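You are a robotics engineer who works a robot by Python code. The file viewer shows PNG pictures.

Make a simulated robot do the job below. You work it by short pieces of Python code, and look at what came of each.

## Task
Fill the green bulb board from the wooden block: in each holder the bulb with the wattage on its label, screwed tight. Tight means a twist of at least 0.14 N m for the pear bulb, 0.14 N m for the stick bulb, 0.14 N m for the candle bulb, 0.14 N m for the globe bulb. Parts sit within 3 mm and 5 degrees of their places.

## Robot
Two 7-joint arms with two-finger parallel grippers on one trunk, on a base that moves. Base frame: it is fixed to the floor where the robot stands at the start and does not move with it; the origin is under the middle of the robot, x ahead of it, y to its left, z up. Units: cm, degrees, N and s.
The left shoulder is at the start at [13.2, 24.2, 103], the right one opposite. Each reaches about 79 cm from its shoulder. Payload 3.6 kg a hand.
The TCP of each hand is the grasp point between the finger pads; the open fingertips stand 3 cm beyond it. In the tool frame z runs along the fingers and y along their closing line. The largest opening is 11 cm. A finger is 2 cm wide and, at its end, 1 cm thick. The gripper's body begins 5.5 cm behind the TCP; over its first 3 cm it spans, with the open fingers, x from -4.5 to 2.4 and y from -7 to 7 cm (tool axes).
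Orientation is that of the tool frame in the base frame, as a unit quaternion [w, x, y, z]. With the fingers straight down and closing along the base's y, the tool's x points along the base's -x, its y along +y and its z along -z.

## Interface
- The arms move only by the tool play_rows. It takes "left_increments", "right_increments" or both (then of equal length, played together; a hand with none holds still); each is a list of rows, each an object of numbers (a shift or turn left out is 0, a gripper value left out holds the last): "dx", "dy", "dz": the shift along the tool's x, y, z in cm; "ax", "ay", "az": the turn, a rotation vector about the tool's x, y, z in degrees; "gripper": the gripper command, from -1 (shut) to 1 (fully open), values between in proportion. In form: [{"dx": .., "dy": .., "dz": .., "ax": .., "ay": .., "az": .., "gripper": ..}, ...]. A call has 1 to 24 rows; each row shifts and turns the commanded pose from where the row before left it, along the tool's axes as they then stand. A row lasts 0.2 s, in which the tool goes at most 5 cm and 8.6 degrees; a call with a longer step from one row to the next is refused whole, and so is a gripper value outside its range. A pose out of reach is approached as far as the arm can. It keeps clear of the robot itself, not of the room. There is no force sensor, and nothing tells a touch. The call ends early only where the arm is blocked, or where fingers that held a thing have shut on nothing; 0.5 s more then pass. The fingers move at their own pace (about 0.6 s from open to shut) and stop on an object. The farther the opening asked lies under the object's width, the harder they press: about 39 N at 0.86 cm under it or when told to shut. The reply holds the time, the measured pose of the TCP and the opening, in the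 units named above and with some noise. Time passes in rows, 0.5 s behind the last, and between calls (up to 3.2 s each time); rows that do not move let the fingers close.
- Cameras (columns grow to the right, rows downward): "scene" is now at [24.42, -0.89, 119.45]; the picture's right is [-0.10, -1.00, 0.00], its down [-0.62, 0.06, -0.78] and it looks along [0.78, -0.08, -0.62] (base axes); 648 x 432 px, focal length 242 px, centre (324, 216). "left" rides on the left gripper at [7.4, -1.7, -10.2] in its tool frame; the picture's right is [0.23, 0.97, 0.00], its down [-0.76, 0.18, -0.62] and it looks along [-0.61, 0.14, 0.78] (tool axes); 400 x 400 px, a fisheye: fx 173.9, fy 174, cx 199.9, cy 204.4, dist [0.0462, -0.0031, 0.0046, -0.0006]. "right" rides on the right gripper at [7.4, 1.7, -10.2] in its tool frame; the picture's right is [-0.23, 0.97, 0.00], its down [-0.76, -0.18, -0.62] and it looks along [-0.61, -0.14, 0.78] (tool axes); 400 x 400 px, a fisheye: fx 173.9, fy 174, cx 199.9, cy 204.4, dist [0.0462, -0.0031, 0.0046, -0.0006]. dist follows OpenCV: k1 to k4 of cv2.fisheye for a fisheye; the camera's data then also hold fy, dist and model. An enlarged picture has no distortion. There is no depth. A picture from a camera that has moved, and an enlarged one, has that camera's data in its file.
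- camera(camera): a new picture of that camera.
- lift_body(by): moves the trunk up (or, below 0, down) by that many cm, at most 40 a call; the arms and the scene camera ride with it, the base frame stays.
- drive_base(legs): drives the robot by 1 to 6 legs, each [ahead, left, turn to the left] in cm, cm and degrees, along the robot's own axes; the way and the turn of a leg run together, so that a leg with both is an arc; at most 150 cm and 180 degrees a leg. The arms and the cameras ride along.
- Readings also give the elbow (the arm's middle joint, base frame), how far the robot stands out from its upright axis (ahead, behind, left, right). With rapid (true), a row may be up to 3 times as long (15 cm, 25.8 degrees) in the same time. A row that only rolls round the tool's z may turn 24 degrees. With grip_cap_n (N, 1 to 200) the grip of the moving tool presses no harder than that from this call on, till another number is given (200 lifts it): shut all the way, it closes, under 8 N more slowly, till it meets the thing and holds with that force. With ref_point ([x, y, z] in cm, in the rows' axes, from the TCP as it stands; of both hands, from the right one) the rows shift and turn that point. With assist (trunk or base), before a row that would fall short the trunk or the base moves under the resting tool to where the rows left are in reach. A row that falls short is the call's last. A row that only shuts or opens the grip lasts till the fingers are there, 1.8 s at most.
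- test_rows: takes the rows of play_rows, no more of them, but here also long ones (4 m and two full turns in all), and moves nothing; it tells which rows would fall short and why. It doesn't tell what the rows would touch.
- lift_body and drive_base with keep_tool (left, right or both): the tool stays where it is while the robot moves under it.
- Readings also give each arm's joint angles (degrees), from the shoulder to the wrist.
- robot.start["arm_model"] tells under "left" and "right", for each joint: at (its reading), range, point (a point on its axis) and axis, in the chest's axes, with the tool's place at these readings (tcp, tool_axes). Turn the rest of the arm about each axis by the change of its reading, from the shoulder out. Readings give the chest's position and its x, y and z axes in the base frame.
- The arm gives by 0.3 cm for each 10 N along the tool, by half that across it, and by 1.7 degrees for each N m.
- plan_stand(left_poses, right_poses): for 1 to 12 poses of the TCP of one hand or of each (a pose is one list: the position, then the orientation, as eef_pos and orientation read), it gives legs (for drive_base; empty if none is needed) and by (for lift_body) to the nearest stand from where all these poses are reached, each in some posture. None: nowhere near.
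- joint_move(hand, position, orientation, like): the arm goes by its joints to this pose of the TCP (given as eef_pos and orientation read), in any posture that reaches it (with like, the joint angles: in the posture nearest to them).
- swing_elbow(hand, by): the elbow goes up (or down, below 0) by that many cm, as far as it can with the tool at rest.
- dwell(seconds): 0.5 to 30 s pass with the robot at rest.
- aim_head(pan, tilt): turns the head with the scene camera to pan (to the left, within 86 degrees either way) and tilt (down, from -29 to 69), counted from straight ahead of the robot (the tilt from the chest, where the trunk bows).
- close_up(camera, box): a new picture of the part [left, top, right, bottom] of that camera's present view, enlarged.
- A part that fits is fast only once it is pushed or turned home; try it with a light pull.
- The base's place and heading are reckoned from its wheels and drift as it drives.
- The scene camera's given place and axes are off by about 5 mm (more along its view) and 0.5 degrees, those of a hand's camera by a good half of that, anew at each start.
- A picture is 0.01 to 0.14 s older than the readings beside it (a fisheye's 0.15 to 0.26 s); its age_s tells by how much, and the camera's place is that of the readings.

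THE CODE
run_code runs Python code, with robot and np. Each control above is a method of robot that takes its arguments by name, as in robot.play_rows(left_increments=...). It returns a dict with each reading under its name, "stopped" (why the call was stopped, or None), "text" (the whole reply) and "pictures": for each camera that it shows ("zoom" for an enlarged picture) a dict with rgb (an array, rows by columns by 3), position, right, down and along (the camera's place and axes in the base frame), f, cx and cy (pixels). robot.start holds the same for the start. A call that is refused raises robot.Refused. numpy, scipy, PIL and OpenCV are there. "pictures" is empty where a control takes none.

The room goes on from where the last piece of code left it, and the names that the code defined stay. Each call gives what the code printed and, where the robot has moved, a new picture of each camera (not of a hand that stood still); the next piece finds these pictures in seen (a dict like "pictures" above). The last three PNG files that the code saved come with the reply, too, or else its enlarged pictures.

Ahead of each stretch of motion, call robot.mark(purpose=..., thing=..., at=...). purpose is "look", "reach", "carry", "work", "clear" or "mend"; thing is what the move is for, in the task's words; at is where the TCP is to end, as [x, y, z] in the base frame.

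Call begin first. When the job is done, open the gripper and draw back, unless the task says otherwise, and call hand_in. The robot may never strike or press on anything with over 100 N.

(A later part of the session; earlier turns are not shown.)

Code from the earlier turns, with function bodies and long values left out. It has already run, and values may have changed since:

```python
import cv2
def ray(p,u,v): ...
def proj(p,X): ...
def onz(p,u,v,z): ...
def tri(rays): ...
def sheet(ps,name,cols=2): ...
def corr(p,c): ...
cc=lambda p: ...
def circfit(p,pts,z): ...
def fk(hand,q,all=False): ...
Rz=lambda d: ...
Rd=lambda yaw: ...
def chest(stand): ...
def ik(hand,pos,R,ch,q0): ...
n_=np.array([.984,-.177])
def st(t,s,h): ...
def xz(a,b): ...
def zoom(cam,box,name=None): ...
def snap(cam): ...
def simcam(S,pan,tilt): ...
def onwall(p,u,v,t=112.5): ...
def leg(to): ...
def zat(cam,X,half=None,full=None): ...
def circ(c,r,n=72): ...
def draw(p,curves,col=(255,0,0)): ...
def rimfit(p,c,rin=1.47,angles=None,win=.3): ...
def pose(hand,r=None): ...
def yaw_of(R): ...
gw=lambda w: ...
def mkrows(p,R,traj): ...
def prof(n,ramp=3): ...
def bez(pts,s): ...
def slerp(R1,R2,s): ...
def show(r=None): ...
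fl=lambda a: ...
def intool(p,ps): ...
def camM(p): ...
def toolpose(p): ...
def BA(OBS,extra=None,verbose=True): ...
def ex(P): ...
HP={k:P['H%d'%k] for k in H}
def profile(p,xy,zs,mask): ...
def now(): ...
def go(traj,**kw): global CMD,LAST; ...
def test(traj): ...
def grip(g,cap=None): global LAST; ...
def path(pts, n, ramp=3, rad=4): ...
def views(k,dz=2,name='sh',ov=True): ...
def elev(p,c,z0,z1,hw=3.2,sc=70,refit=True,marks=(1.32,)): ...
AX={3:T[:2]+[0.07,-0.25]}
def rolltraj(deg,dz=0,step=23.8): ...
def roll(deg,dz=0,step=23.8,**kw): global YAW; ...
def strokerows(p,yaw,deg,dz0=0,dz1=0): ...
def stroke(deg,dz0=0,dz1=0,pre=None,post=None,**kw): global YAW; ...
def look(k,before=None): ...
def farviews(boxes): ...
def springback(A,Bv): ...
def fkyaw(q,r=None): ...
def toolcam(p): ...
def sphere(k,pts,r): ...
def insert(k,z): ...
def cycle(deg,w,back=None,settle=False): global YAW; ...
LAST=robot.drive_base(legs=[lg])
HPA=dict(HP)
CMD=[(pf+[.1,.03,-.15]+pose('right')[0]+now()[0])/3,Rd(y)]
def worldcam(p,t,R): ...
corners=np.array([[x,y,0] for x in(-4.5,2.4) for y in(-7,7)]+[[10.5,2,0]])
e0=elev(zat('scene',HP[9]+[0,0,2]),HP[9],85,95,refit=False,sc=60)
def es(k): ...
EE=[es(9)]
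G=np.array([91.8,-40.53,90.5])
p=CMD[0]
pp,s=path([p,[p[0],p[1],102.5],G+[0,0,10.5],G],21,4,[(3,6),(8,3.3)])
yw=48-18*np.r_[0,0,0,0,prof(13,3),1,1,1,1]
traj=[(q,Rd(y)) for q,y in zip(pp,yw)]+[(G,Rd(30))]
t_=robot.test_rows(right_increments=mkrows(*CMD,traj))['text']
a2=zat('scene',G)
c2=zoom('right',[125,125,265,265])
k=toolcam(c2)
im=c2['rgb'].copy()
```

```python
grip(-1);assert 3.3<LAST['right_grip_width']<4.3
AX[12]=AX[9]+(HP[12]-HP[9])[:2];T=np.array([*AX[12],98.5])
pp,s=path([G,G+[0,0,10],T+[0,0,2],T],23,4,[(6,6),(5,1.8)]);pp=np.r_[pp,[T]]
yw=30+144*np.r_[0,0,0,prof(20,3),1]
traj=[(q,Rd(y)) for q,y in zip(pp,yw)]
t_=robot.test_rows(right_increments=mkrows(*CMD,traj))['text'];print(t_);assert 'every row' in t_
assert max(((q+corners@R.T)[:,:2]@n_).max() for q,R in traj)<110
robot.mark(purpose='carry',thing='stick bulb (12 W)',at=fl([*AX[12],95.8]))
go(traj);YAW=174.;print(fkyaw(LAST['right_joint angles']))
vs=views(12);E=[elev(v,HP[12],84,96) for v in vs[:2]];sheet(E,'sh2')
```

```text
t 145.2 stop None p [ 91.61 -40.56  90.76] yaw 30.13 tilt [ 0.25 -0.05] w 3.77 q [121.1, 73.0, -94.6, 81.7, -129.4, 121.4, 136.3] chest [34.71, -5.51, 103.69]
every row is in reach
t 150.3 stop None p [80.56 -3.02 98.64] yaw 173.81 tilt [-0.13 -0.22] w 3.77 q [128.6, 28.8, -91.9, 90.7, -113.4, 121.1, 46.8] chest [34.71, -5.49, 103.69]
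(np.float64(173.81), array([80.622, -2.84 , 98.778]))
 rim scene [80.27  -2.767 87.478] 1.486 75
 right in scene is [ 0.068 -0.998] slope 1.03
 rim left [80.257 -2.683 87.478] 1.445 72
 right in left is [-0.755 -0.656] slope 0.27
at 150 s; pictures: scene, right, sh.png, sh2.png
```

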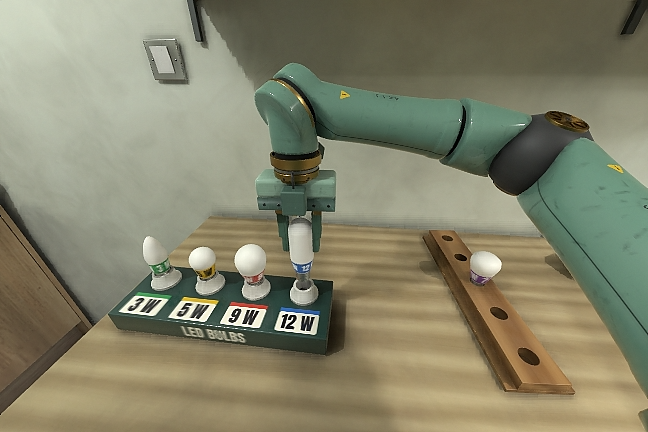

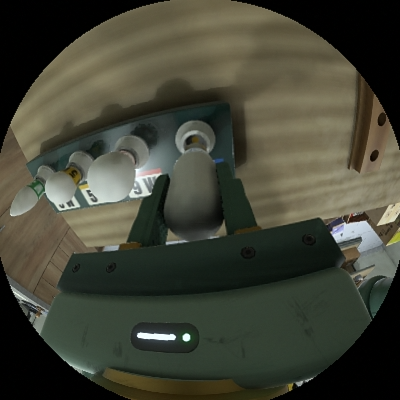

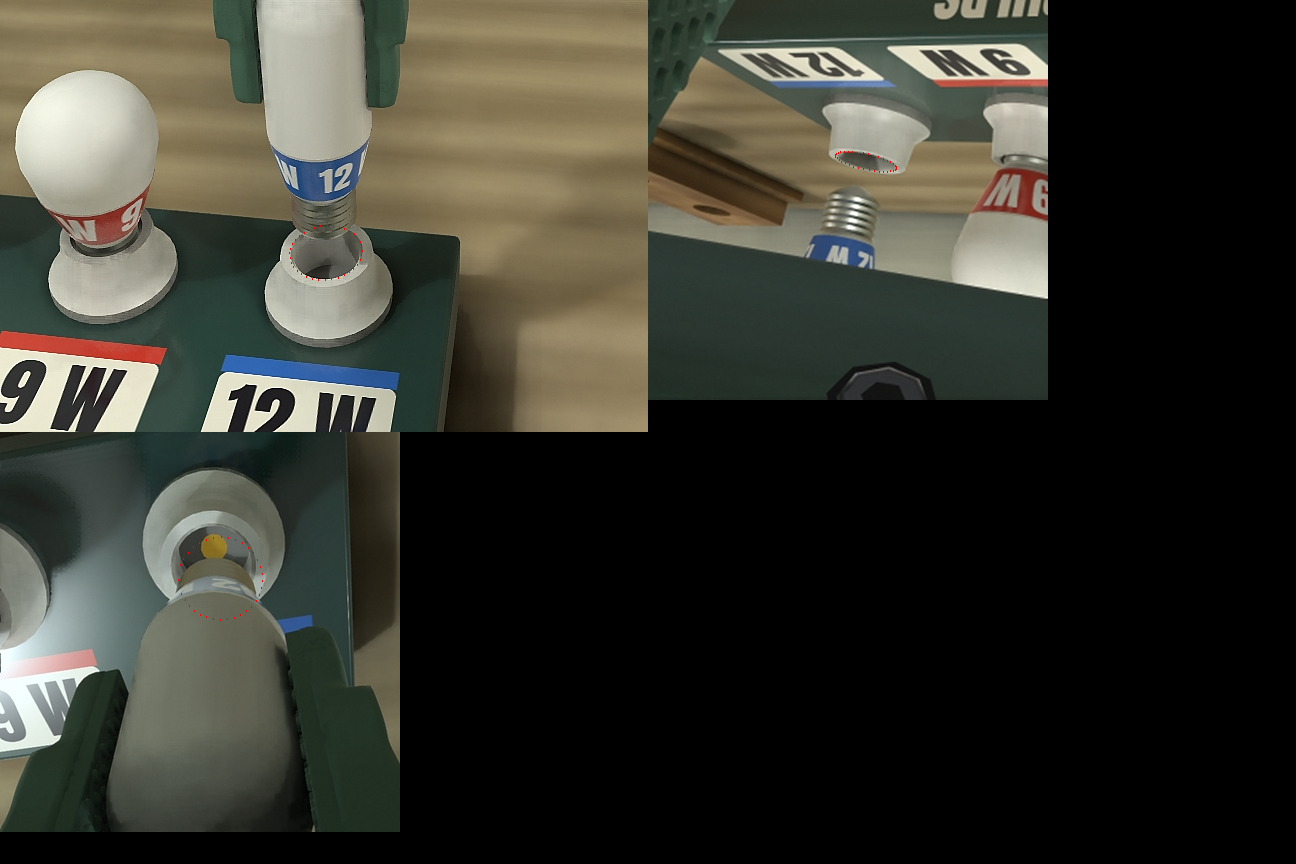

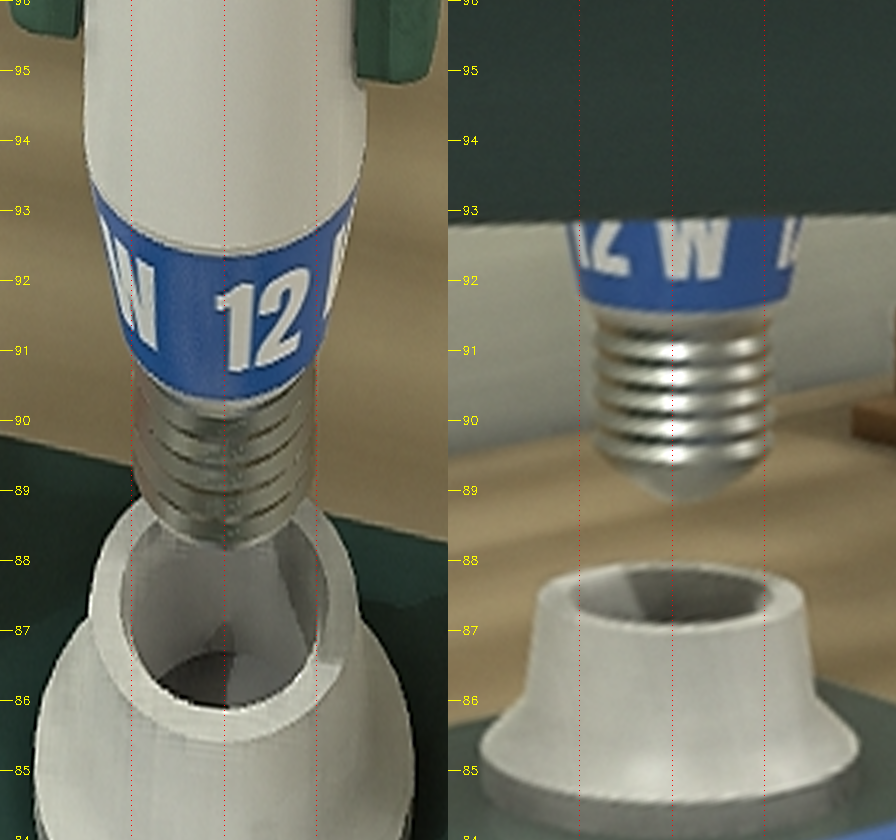

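```python
AX[12]=AX[12]+[.21,.02]
insert(12,95.72)
zz=fkyaw(LAST['right_joint angles'])[1];print(zz);assert zz[2]<96.55
robot.mark(purpose='work',thing='stick bulb (12 W)',at=fl([*AX[12],94.8]))
e0=es(12)
stroke(124,0,0);print(fkyaw(LAST['right_joint angles']))
vs=look(12,e0)
```

```text
t 151.6 stop None p [80.73 -2.98 96.19] yaw 173.81 tilt [ 0.09 -0.46] w 3.77 q [125.5, 29.3, -92.1, 92.4, -114.7, 118.3, 49.2] chest [34.66, -5.53, 103.72]
[80.784 -2.794 96.236]
 right in scene is [ 0.07  -0.998] slope 1.03
t 153.3 stop None p [80.48 -3.17 96.08] yaw 50.16 tilt [-0.57 -0.4 ] w 3.77 q [115.6, 29.0, -78.5, 93.0, -130.8, 132.8, 166.0] chest [34.65, -5.68, 103.76]
  cmd yaw 50.0 cam yaw 50.35 cam p [80.511 -3.038 96.083] cmd [80.846 -2.908 95.72 ]
(np.float64(50.22), array([80.467, -3.122, 96.152]))
 right in scene is [ 0.071 -0.997] slope 1.03
 right in left is [-0.755 -0.656] slope 0.27
at 153 s; pictures: scene, right, sh.png
```

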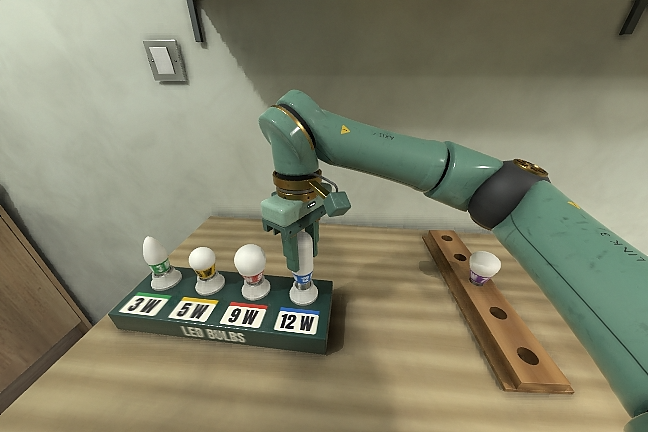

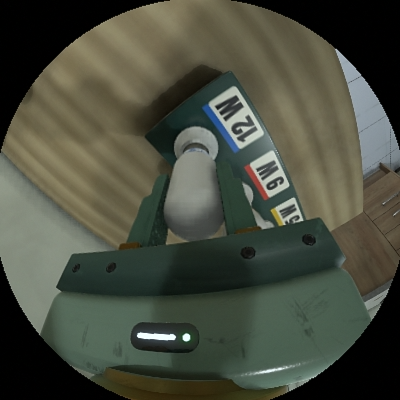

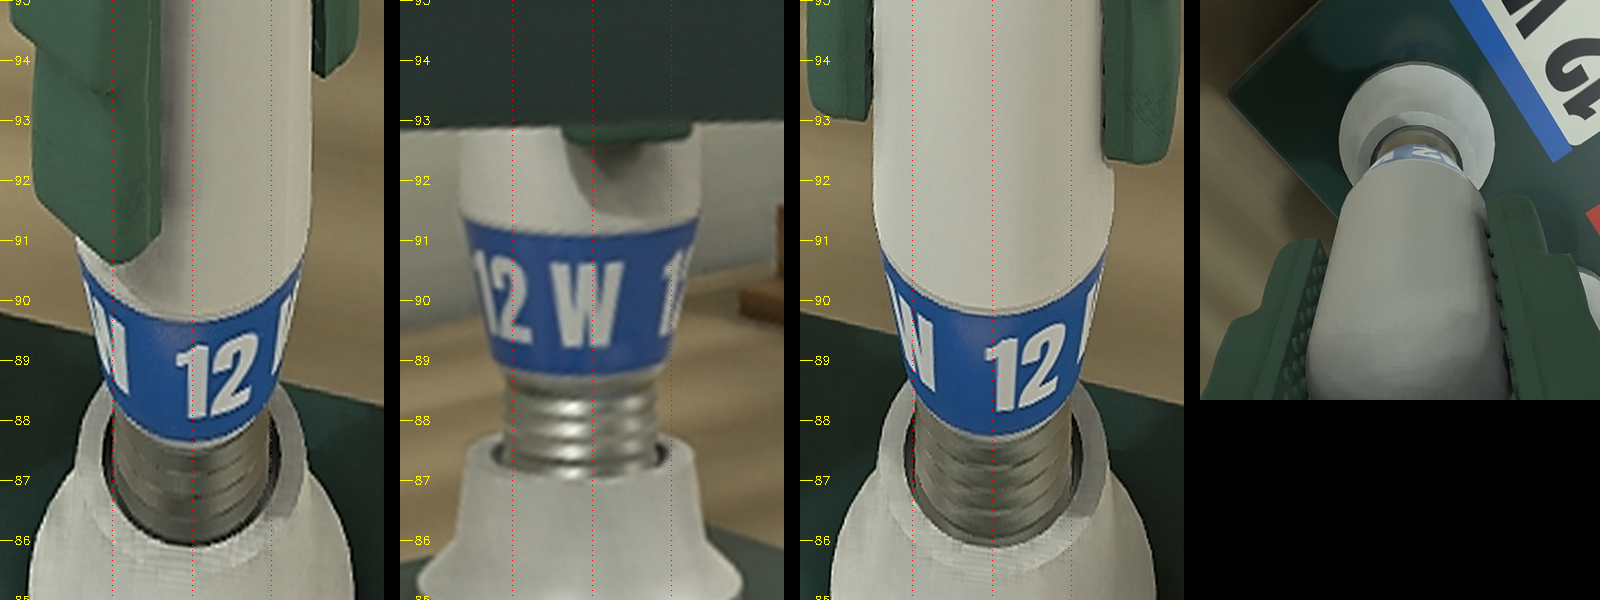

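```python
sh_=np.array([-.22,0,0]);AX[12]=AX[12]+sh_[:2]
tr=[(CMD[0],CMD[1],gw(5.5))]+strokerows(CMD[0]+sh_,YAW,-332);tr.append((*tr[-1][:2],-1));YAW+=332
go(tr);print(fkyaw(LAST['right_joint angles']))
b0=zoom('right',[140,115,245,220])
stroke(330,-.25,-.08);print(fkyaw(LAST['right_joint angles']))
vs=look(12,b0)
```

```text
t 158.4 stop None p [80.57 -2.94 95.78] yaw 22.15 tilt [ 0.18 -0.32] w 3.89 q [135.5, 28.2, -106.4, 93.6, -99.3, 104.5, -154.5] chest [34.7, -5.78, 103.7]
(np.float64(22.07), array([80.462, -3.123, 95.811]))
t 162.0 stop None p [80.44 -2.96 95.45] yaw 51.69 tilt [-0.   -0.26] w 3.86 q [115.7, 29.2, -79.6, 93.7, -129.7, 130.6, 166.3] chest [34.7, -5.78, 103.71]
  cmd yaw 52.0 cam yaw 51.72 cam p [80.687 -2.725 95.426] cmd [80.626 -2.908 95.39 ]
(np.float64(51.63), array([80.494, -3.113, 95.503]))
 right in scene is [ 0.069 -0.998] slope 1.03
 right in left is [-0.755 -0.656] slope 0.27
at 162 s; pictures: scene, right, sh.png
```

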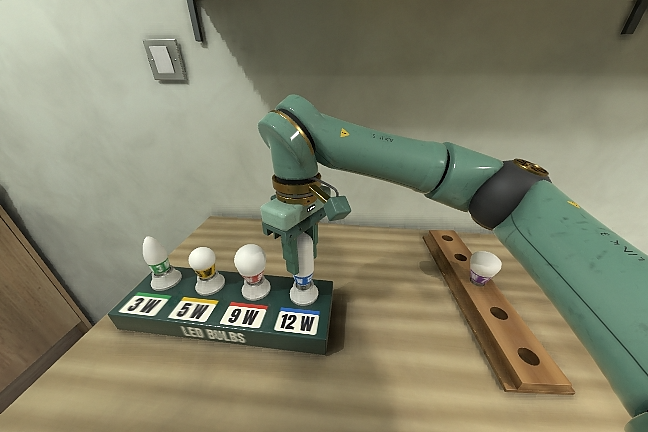

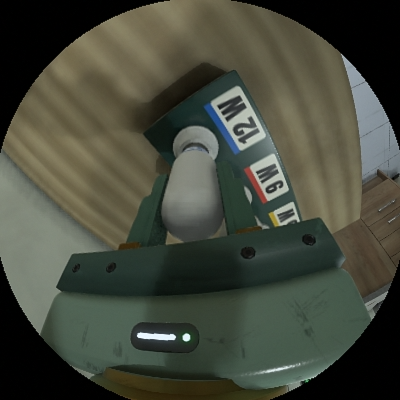

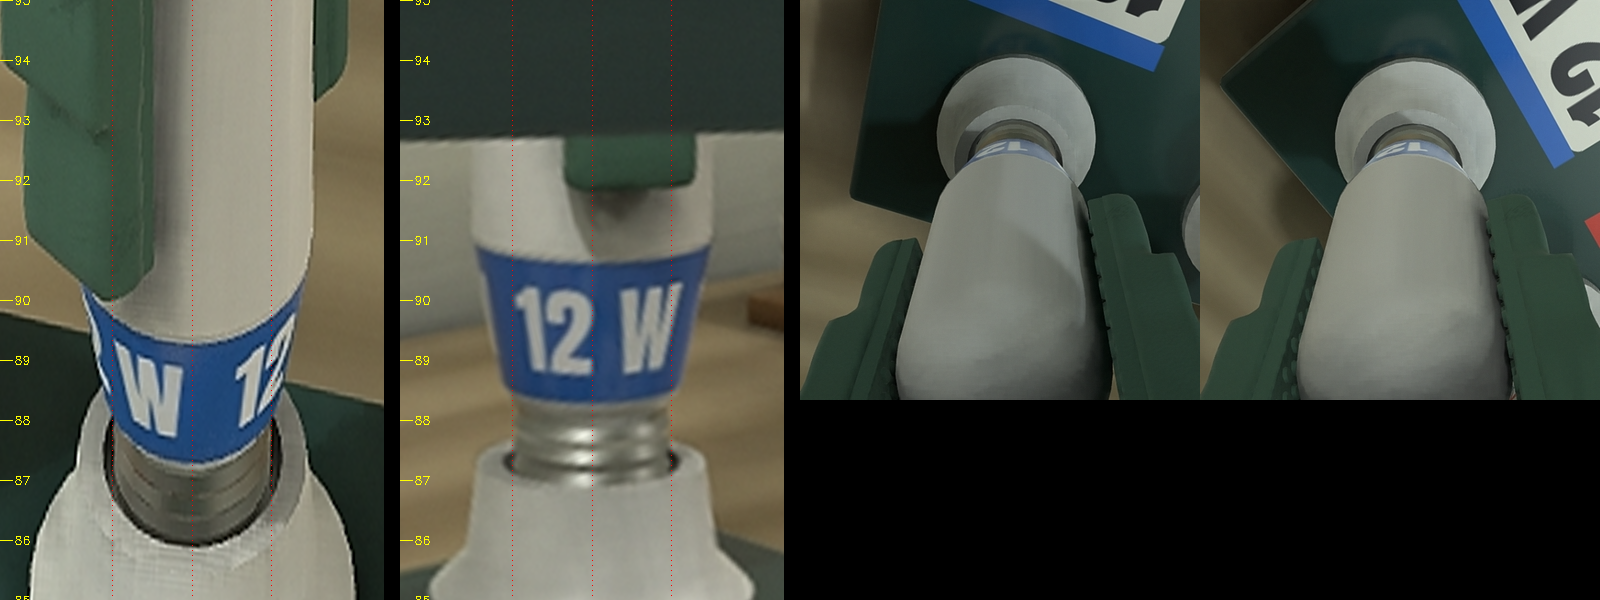

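```python
EE=[e0,es(12)];CC=[]
for i in range(2):
    c1=cycle(330,5.5);EE.append(es(12));CC+=list(c1[:2])
    if c1[2]>.45: break
sheet(EE,'sh',4);sheet(CC,'sh2',4)
```

```text
right in scene is [ 0.069 -0.998] slope 1.03
t 167.3 stop None p [80.45 -2.92 95.47] yaw 22.15 tilt [ 0.02 -0.11] w 3.82 q [135.3, 28.3, -106.6, 93.8, -99.1, 103.7, -154.1] chest [34.68, -5.77, 103.71]
  cmd yaw 22.0 cam yaw 22.1 cam p [80.657 -2.761 95.534] cmd [80.626 -2.908 95.39 ]
t 170.9 stop None p [80.51 -2.99 95.2 ] yaw 51.85 tilt [ 0.2  -0.16] w 3.82 q [115.4, 29.2, -79.9, 94.1, -129.7, 129.9, 166.7] chest [34.65, -5.56, 103.75]
  cmd yaw 52.0 cam yaw 51.93 cam p [80.67  -2.788 95.164] cmd [80.626 -2.908 95.06 ]
  LAG -0.06 [80.416 -2.812 95.192]
 right in scene is [ 0.069 -0.998] slope 1.03
t 176.0 stop None p [80.55 -3.   95.23] yaw 22.01 tilt [ 0.16 -0.2 ] w 3.86 q [134.9, 28.3, -106.8, 94.0, -99.2, 103.1, -153.6] chest [34.64, -5.57, 103.75]
  cmd yaw 22.0 cam yaw 22.01 cam p [80.688 -2.645 95.179] cmd [80.626 -2.908 95.06 ]
t 179.8 stop None p [80.58 -2.97 94.87] yaw 52.31 tilt [-0.05 -0.15] w 3.89 q [115.4, 29.4, -80.4, 93.9, -128.8, 129.0, 166.5] chest [34.62, -5.55, 103.73]
  cmd yaw 52.0 cam yaw 52.43 cam p [80.606 -2.715 94.901] cmd [80.626 -2.908 94.73 ]
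  LAG 0.35 [80.479 -2.857 94.921]
 right in scene is [ 0.069 -0.998] slope 1.03
at 180 s; pictures: scene, right, sh.png, sh2.png
```

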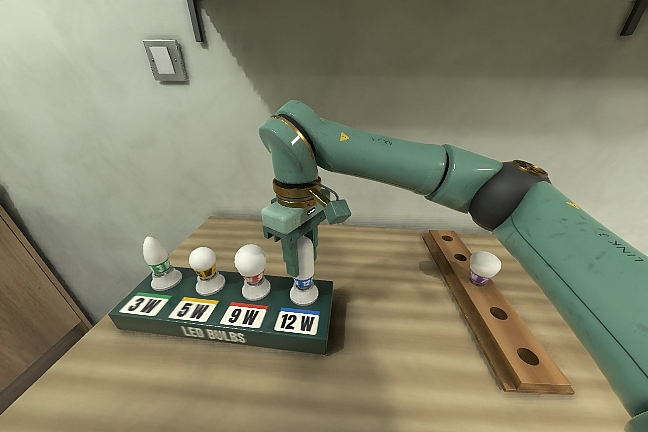

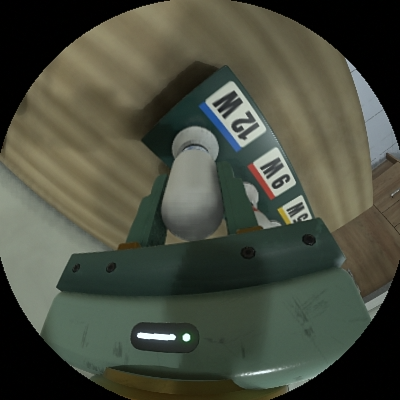

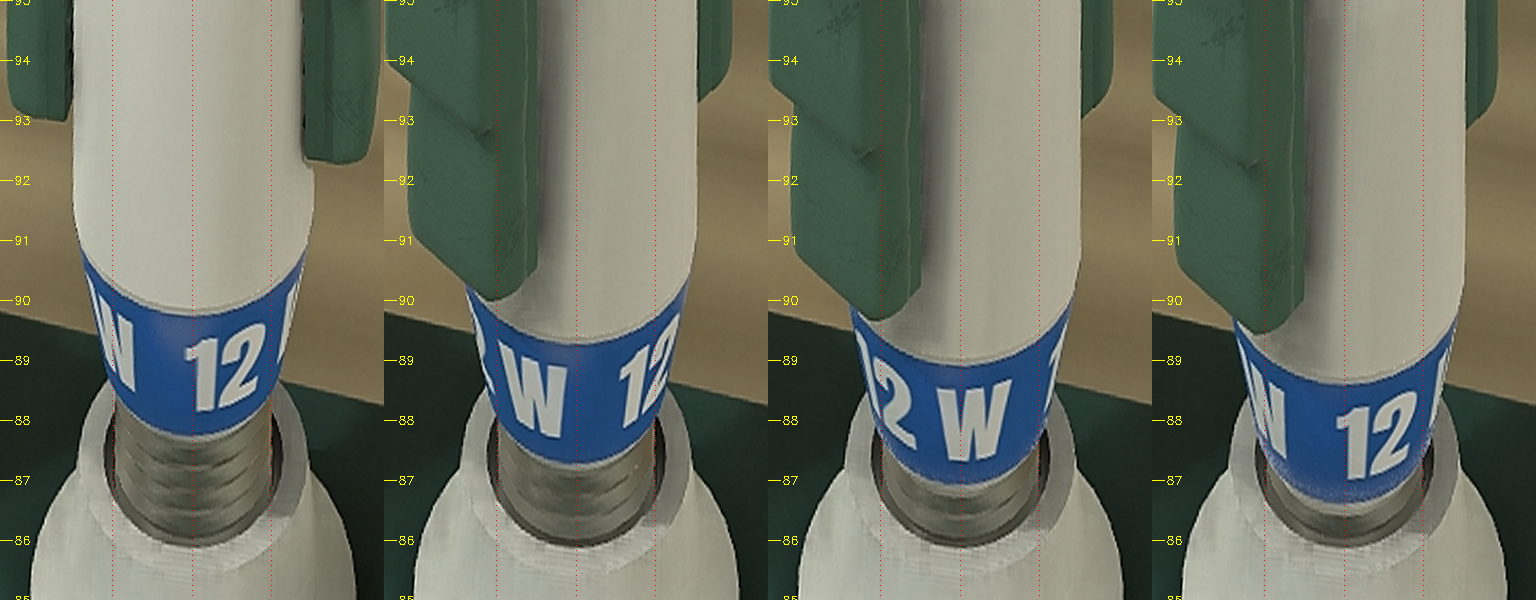

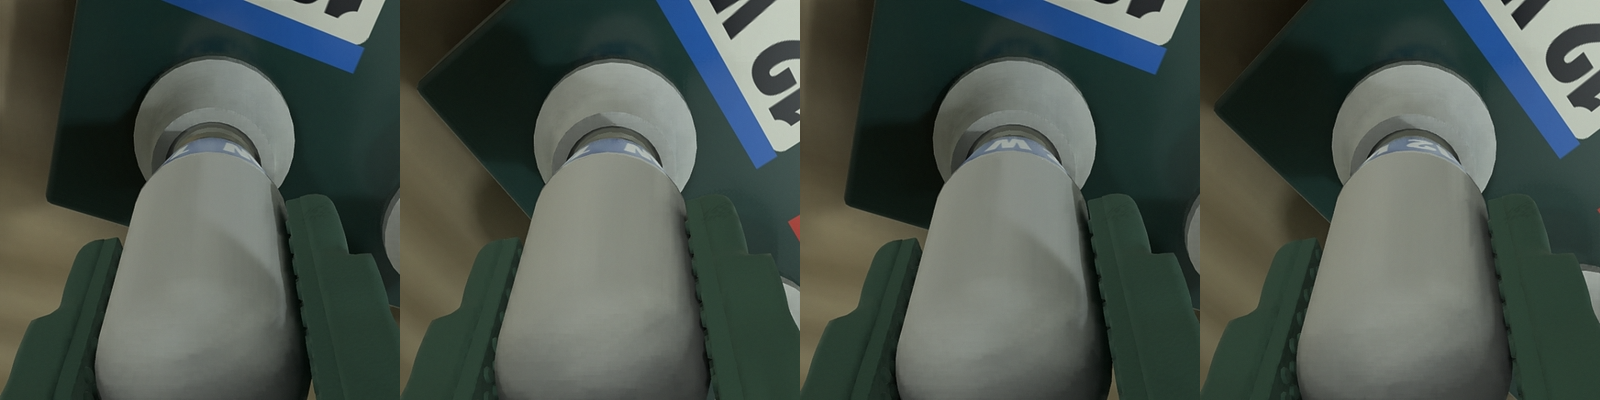

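```python
p=CMD[0];YAW-=4
go([(p,CMD[1],-1),(p,Rd(YAW+2)),(p,Rd(YAW)),(p,Rd(YAW)),(p,Rd(YAW))],grip_cap_n=20);print(fkyaw(LAST['right_joint angles']),YAW)
BX=[[335,135,385,190],[350,185,392,235],[345,225,390,275],[15,225,55,275]]
A_=farviews(BX);sheet(A_,'sh',4);sheet([EE[-1],es(12)],'sh2')
```

```text
t 180.8 stop None p [80.62 -2.92 94.86] yaw 48.67 tilt [-0.06 -0.15] w 3.89 q [115.1, 29.3, -79.9, 93.9, -129.5, 129.4, 169.8] chest [34.65, -5.54, 103.72]
(np.float64(48.85), array([80.548, -2.786, 94.937])) 48.0
 right in scene is [ 0.069 -0.998] slope 1.03
at 181 s; pictures: scene, right, sh.png, sh2.png
```

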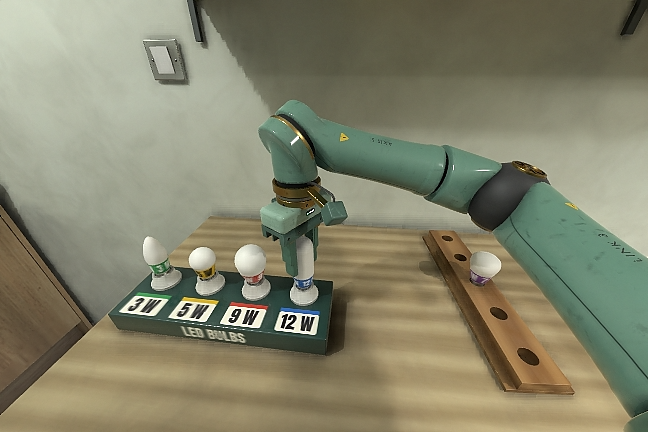

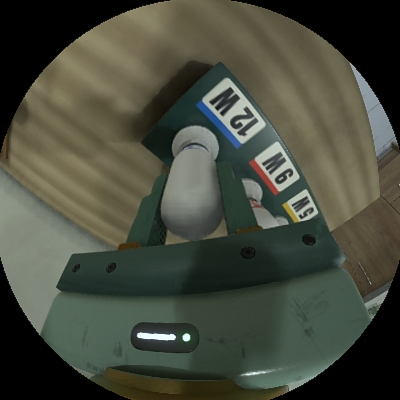

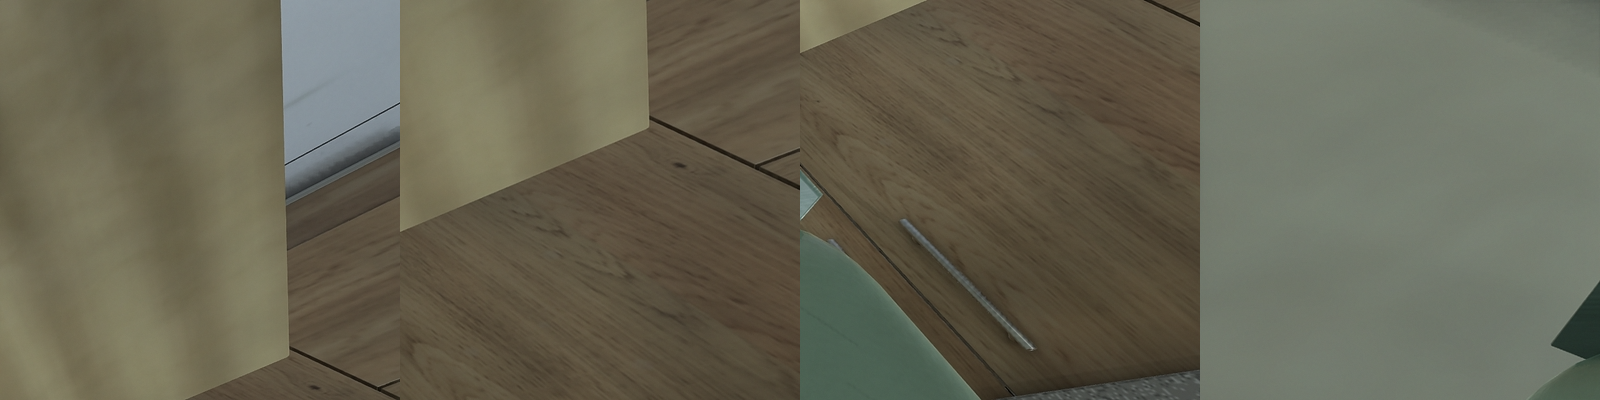

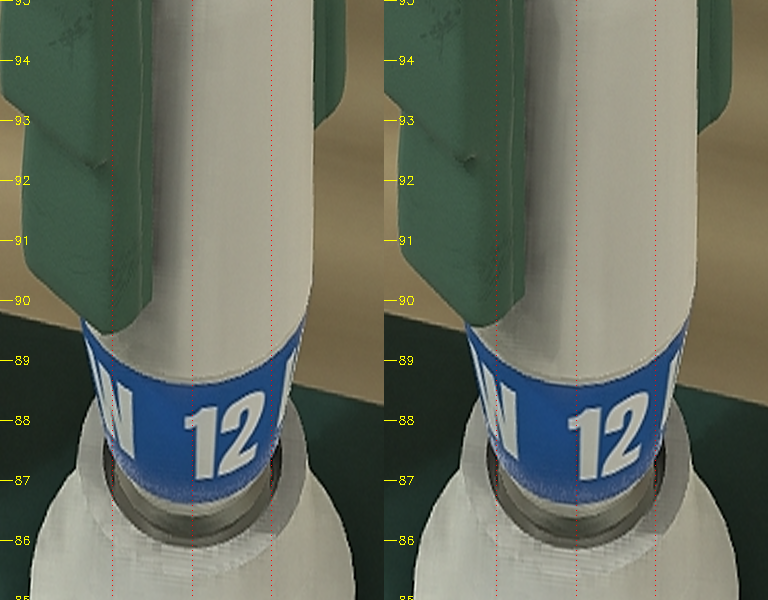

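```python
BX=[[335,135,385,190],[350,185,392,235],[345,225,390,275],[345,75,385,135],[4,130,40,185]]
A_=farviews(BX)
p=CMD[0];Eend=np.array([70,-16,104.5])
robot.mark(purpose='clear',thing='stick bulb (12 W)',at=fl(Eend))
grip(gw(6.5));print(fkyaw(LAST['right_joint angles']))
B_=farviews(BX)
try:
    ok=[i for i in range(len(BX)) if A_[i]['f']>200];springback([A_[i] for i in ok],[B_[i] for i in ok])
except Exception as e: print(e)
pp,s=path([p,[p[0],p[1],104.5],Eend],11,3,[(2.5,6)])
traj=[(q,Rd(YAW)) for q in pp];print(pp[:6])
t_=robot.test_rows(right_increments=mkrows(*CMD,traj))['text'];print(t_);assert 'every row' in t_
go(traj)
zoom('scene',[105,215,345,365],'f1');zoom('scene',[400,215,640,400],'f2')
HP[5]=HPA[5]+[-.19,-.06,0];HP[3]=HPA[3]+[-.19,-.06,0]
sheet([elev(zat('scene',HP[k]+[0,0,4],half=48),HP[k],84,99,refit=False,sc=50) for k in (3,5,9,12)],'sh',4)
```

```text
t 181.4 stop None p [80.42 -2.97 94.89] yaw 48.01 tilt [-0.12 -0.3 ] w 6.44 q [114.9, 29.4, -79.8, 94.1, -129.7, 129.6, 170.8] chest [34.63, -5.55, 103.72]
(np.float64(47.8), array([80.475, -2.882, 94.841]))
  f 505.0 7 [ 7.297 -6.29 ]
  f 605.4 4 [11.197 -6.99 ]
  f 504.1 20 [14.399 -1.4  ]
  f 248.5 3 [ 1.932 -4.395]
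  f 200.5 3 [0.313 1.686]
tool turn [-0.103  0.141  0.576] res 0.006952725488099663 twist Nm 0.33885093901985763
[[ 80.626  -2.908  95.666]
 [ 80.626  -2.908  97.537]
 [ 80.626  -2.908 100.344]
 [ 80.398  -3.188 103.07 ]
 [ 78.836  -5.114 104.256]
 [ 77.076  -7.282 104.496]]
every row is in reach
t 184.0 stop None p [ 69.99 -15.97 104.59] yaw 47.8 tilt [ 0.05 -0.1 ] w 6.44 q [128.5, 50.6, -71.1, 120.6, -117.7, 145.6, 171.4] chest [34.62, -5.56, 103.72]
 right in scene is [ 0.627 -0.779] slope 0.7
 right in scene is [ 0.503 -0.864] slope 0.81
 right in scene is [ 0.32  -0.947] slope 0.93
 right in scene is [ 0.069 -0.998] slope 1.03
at 184 s; pictures: scene, right, f1.png, f2.png, sh.png
```

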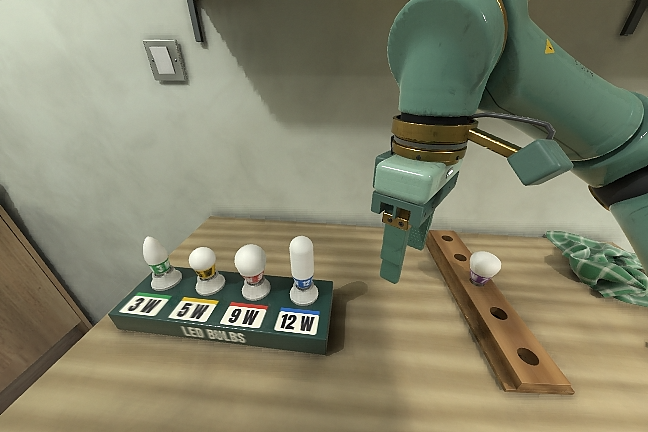

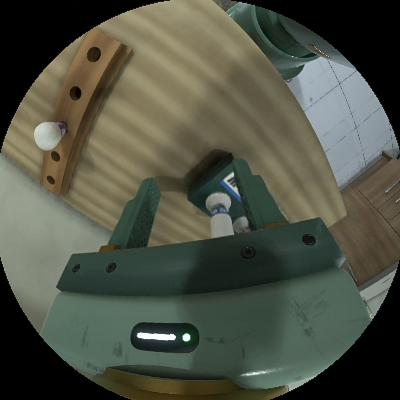

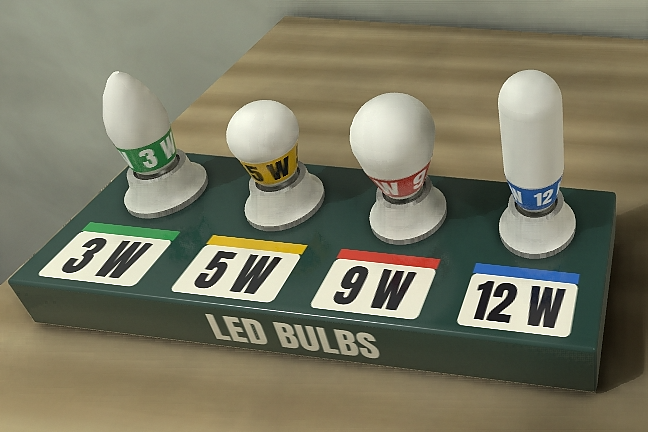

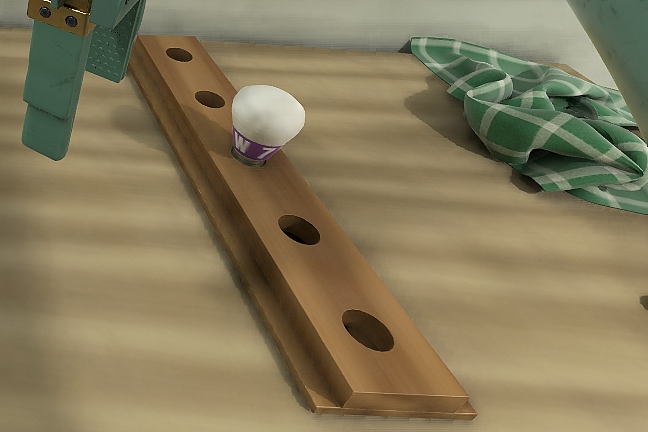

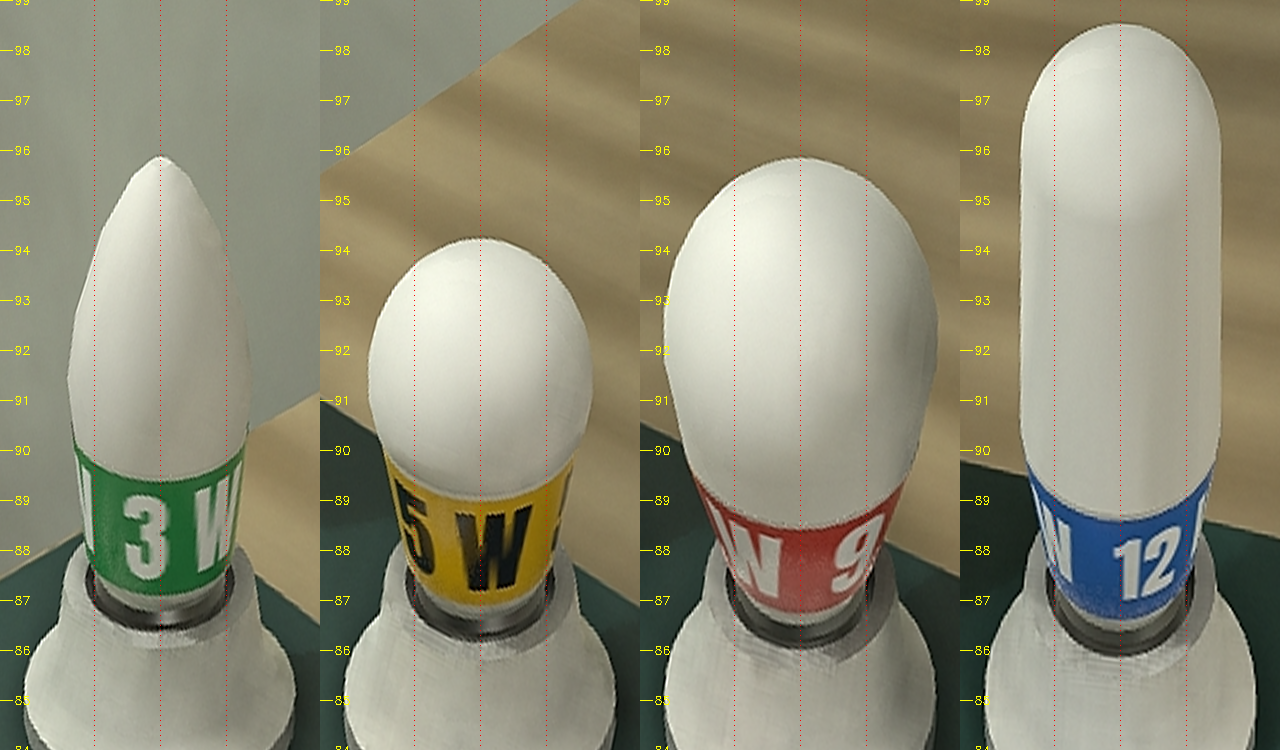

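Request:
hand_in()

```text
Handed in.
```

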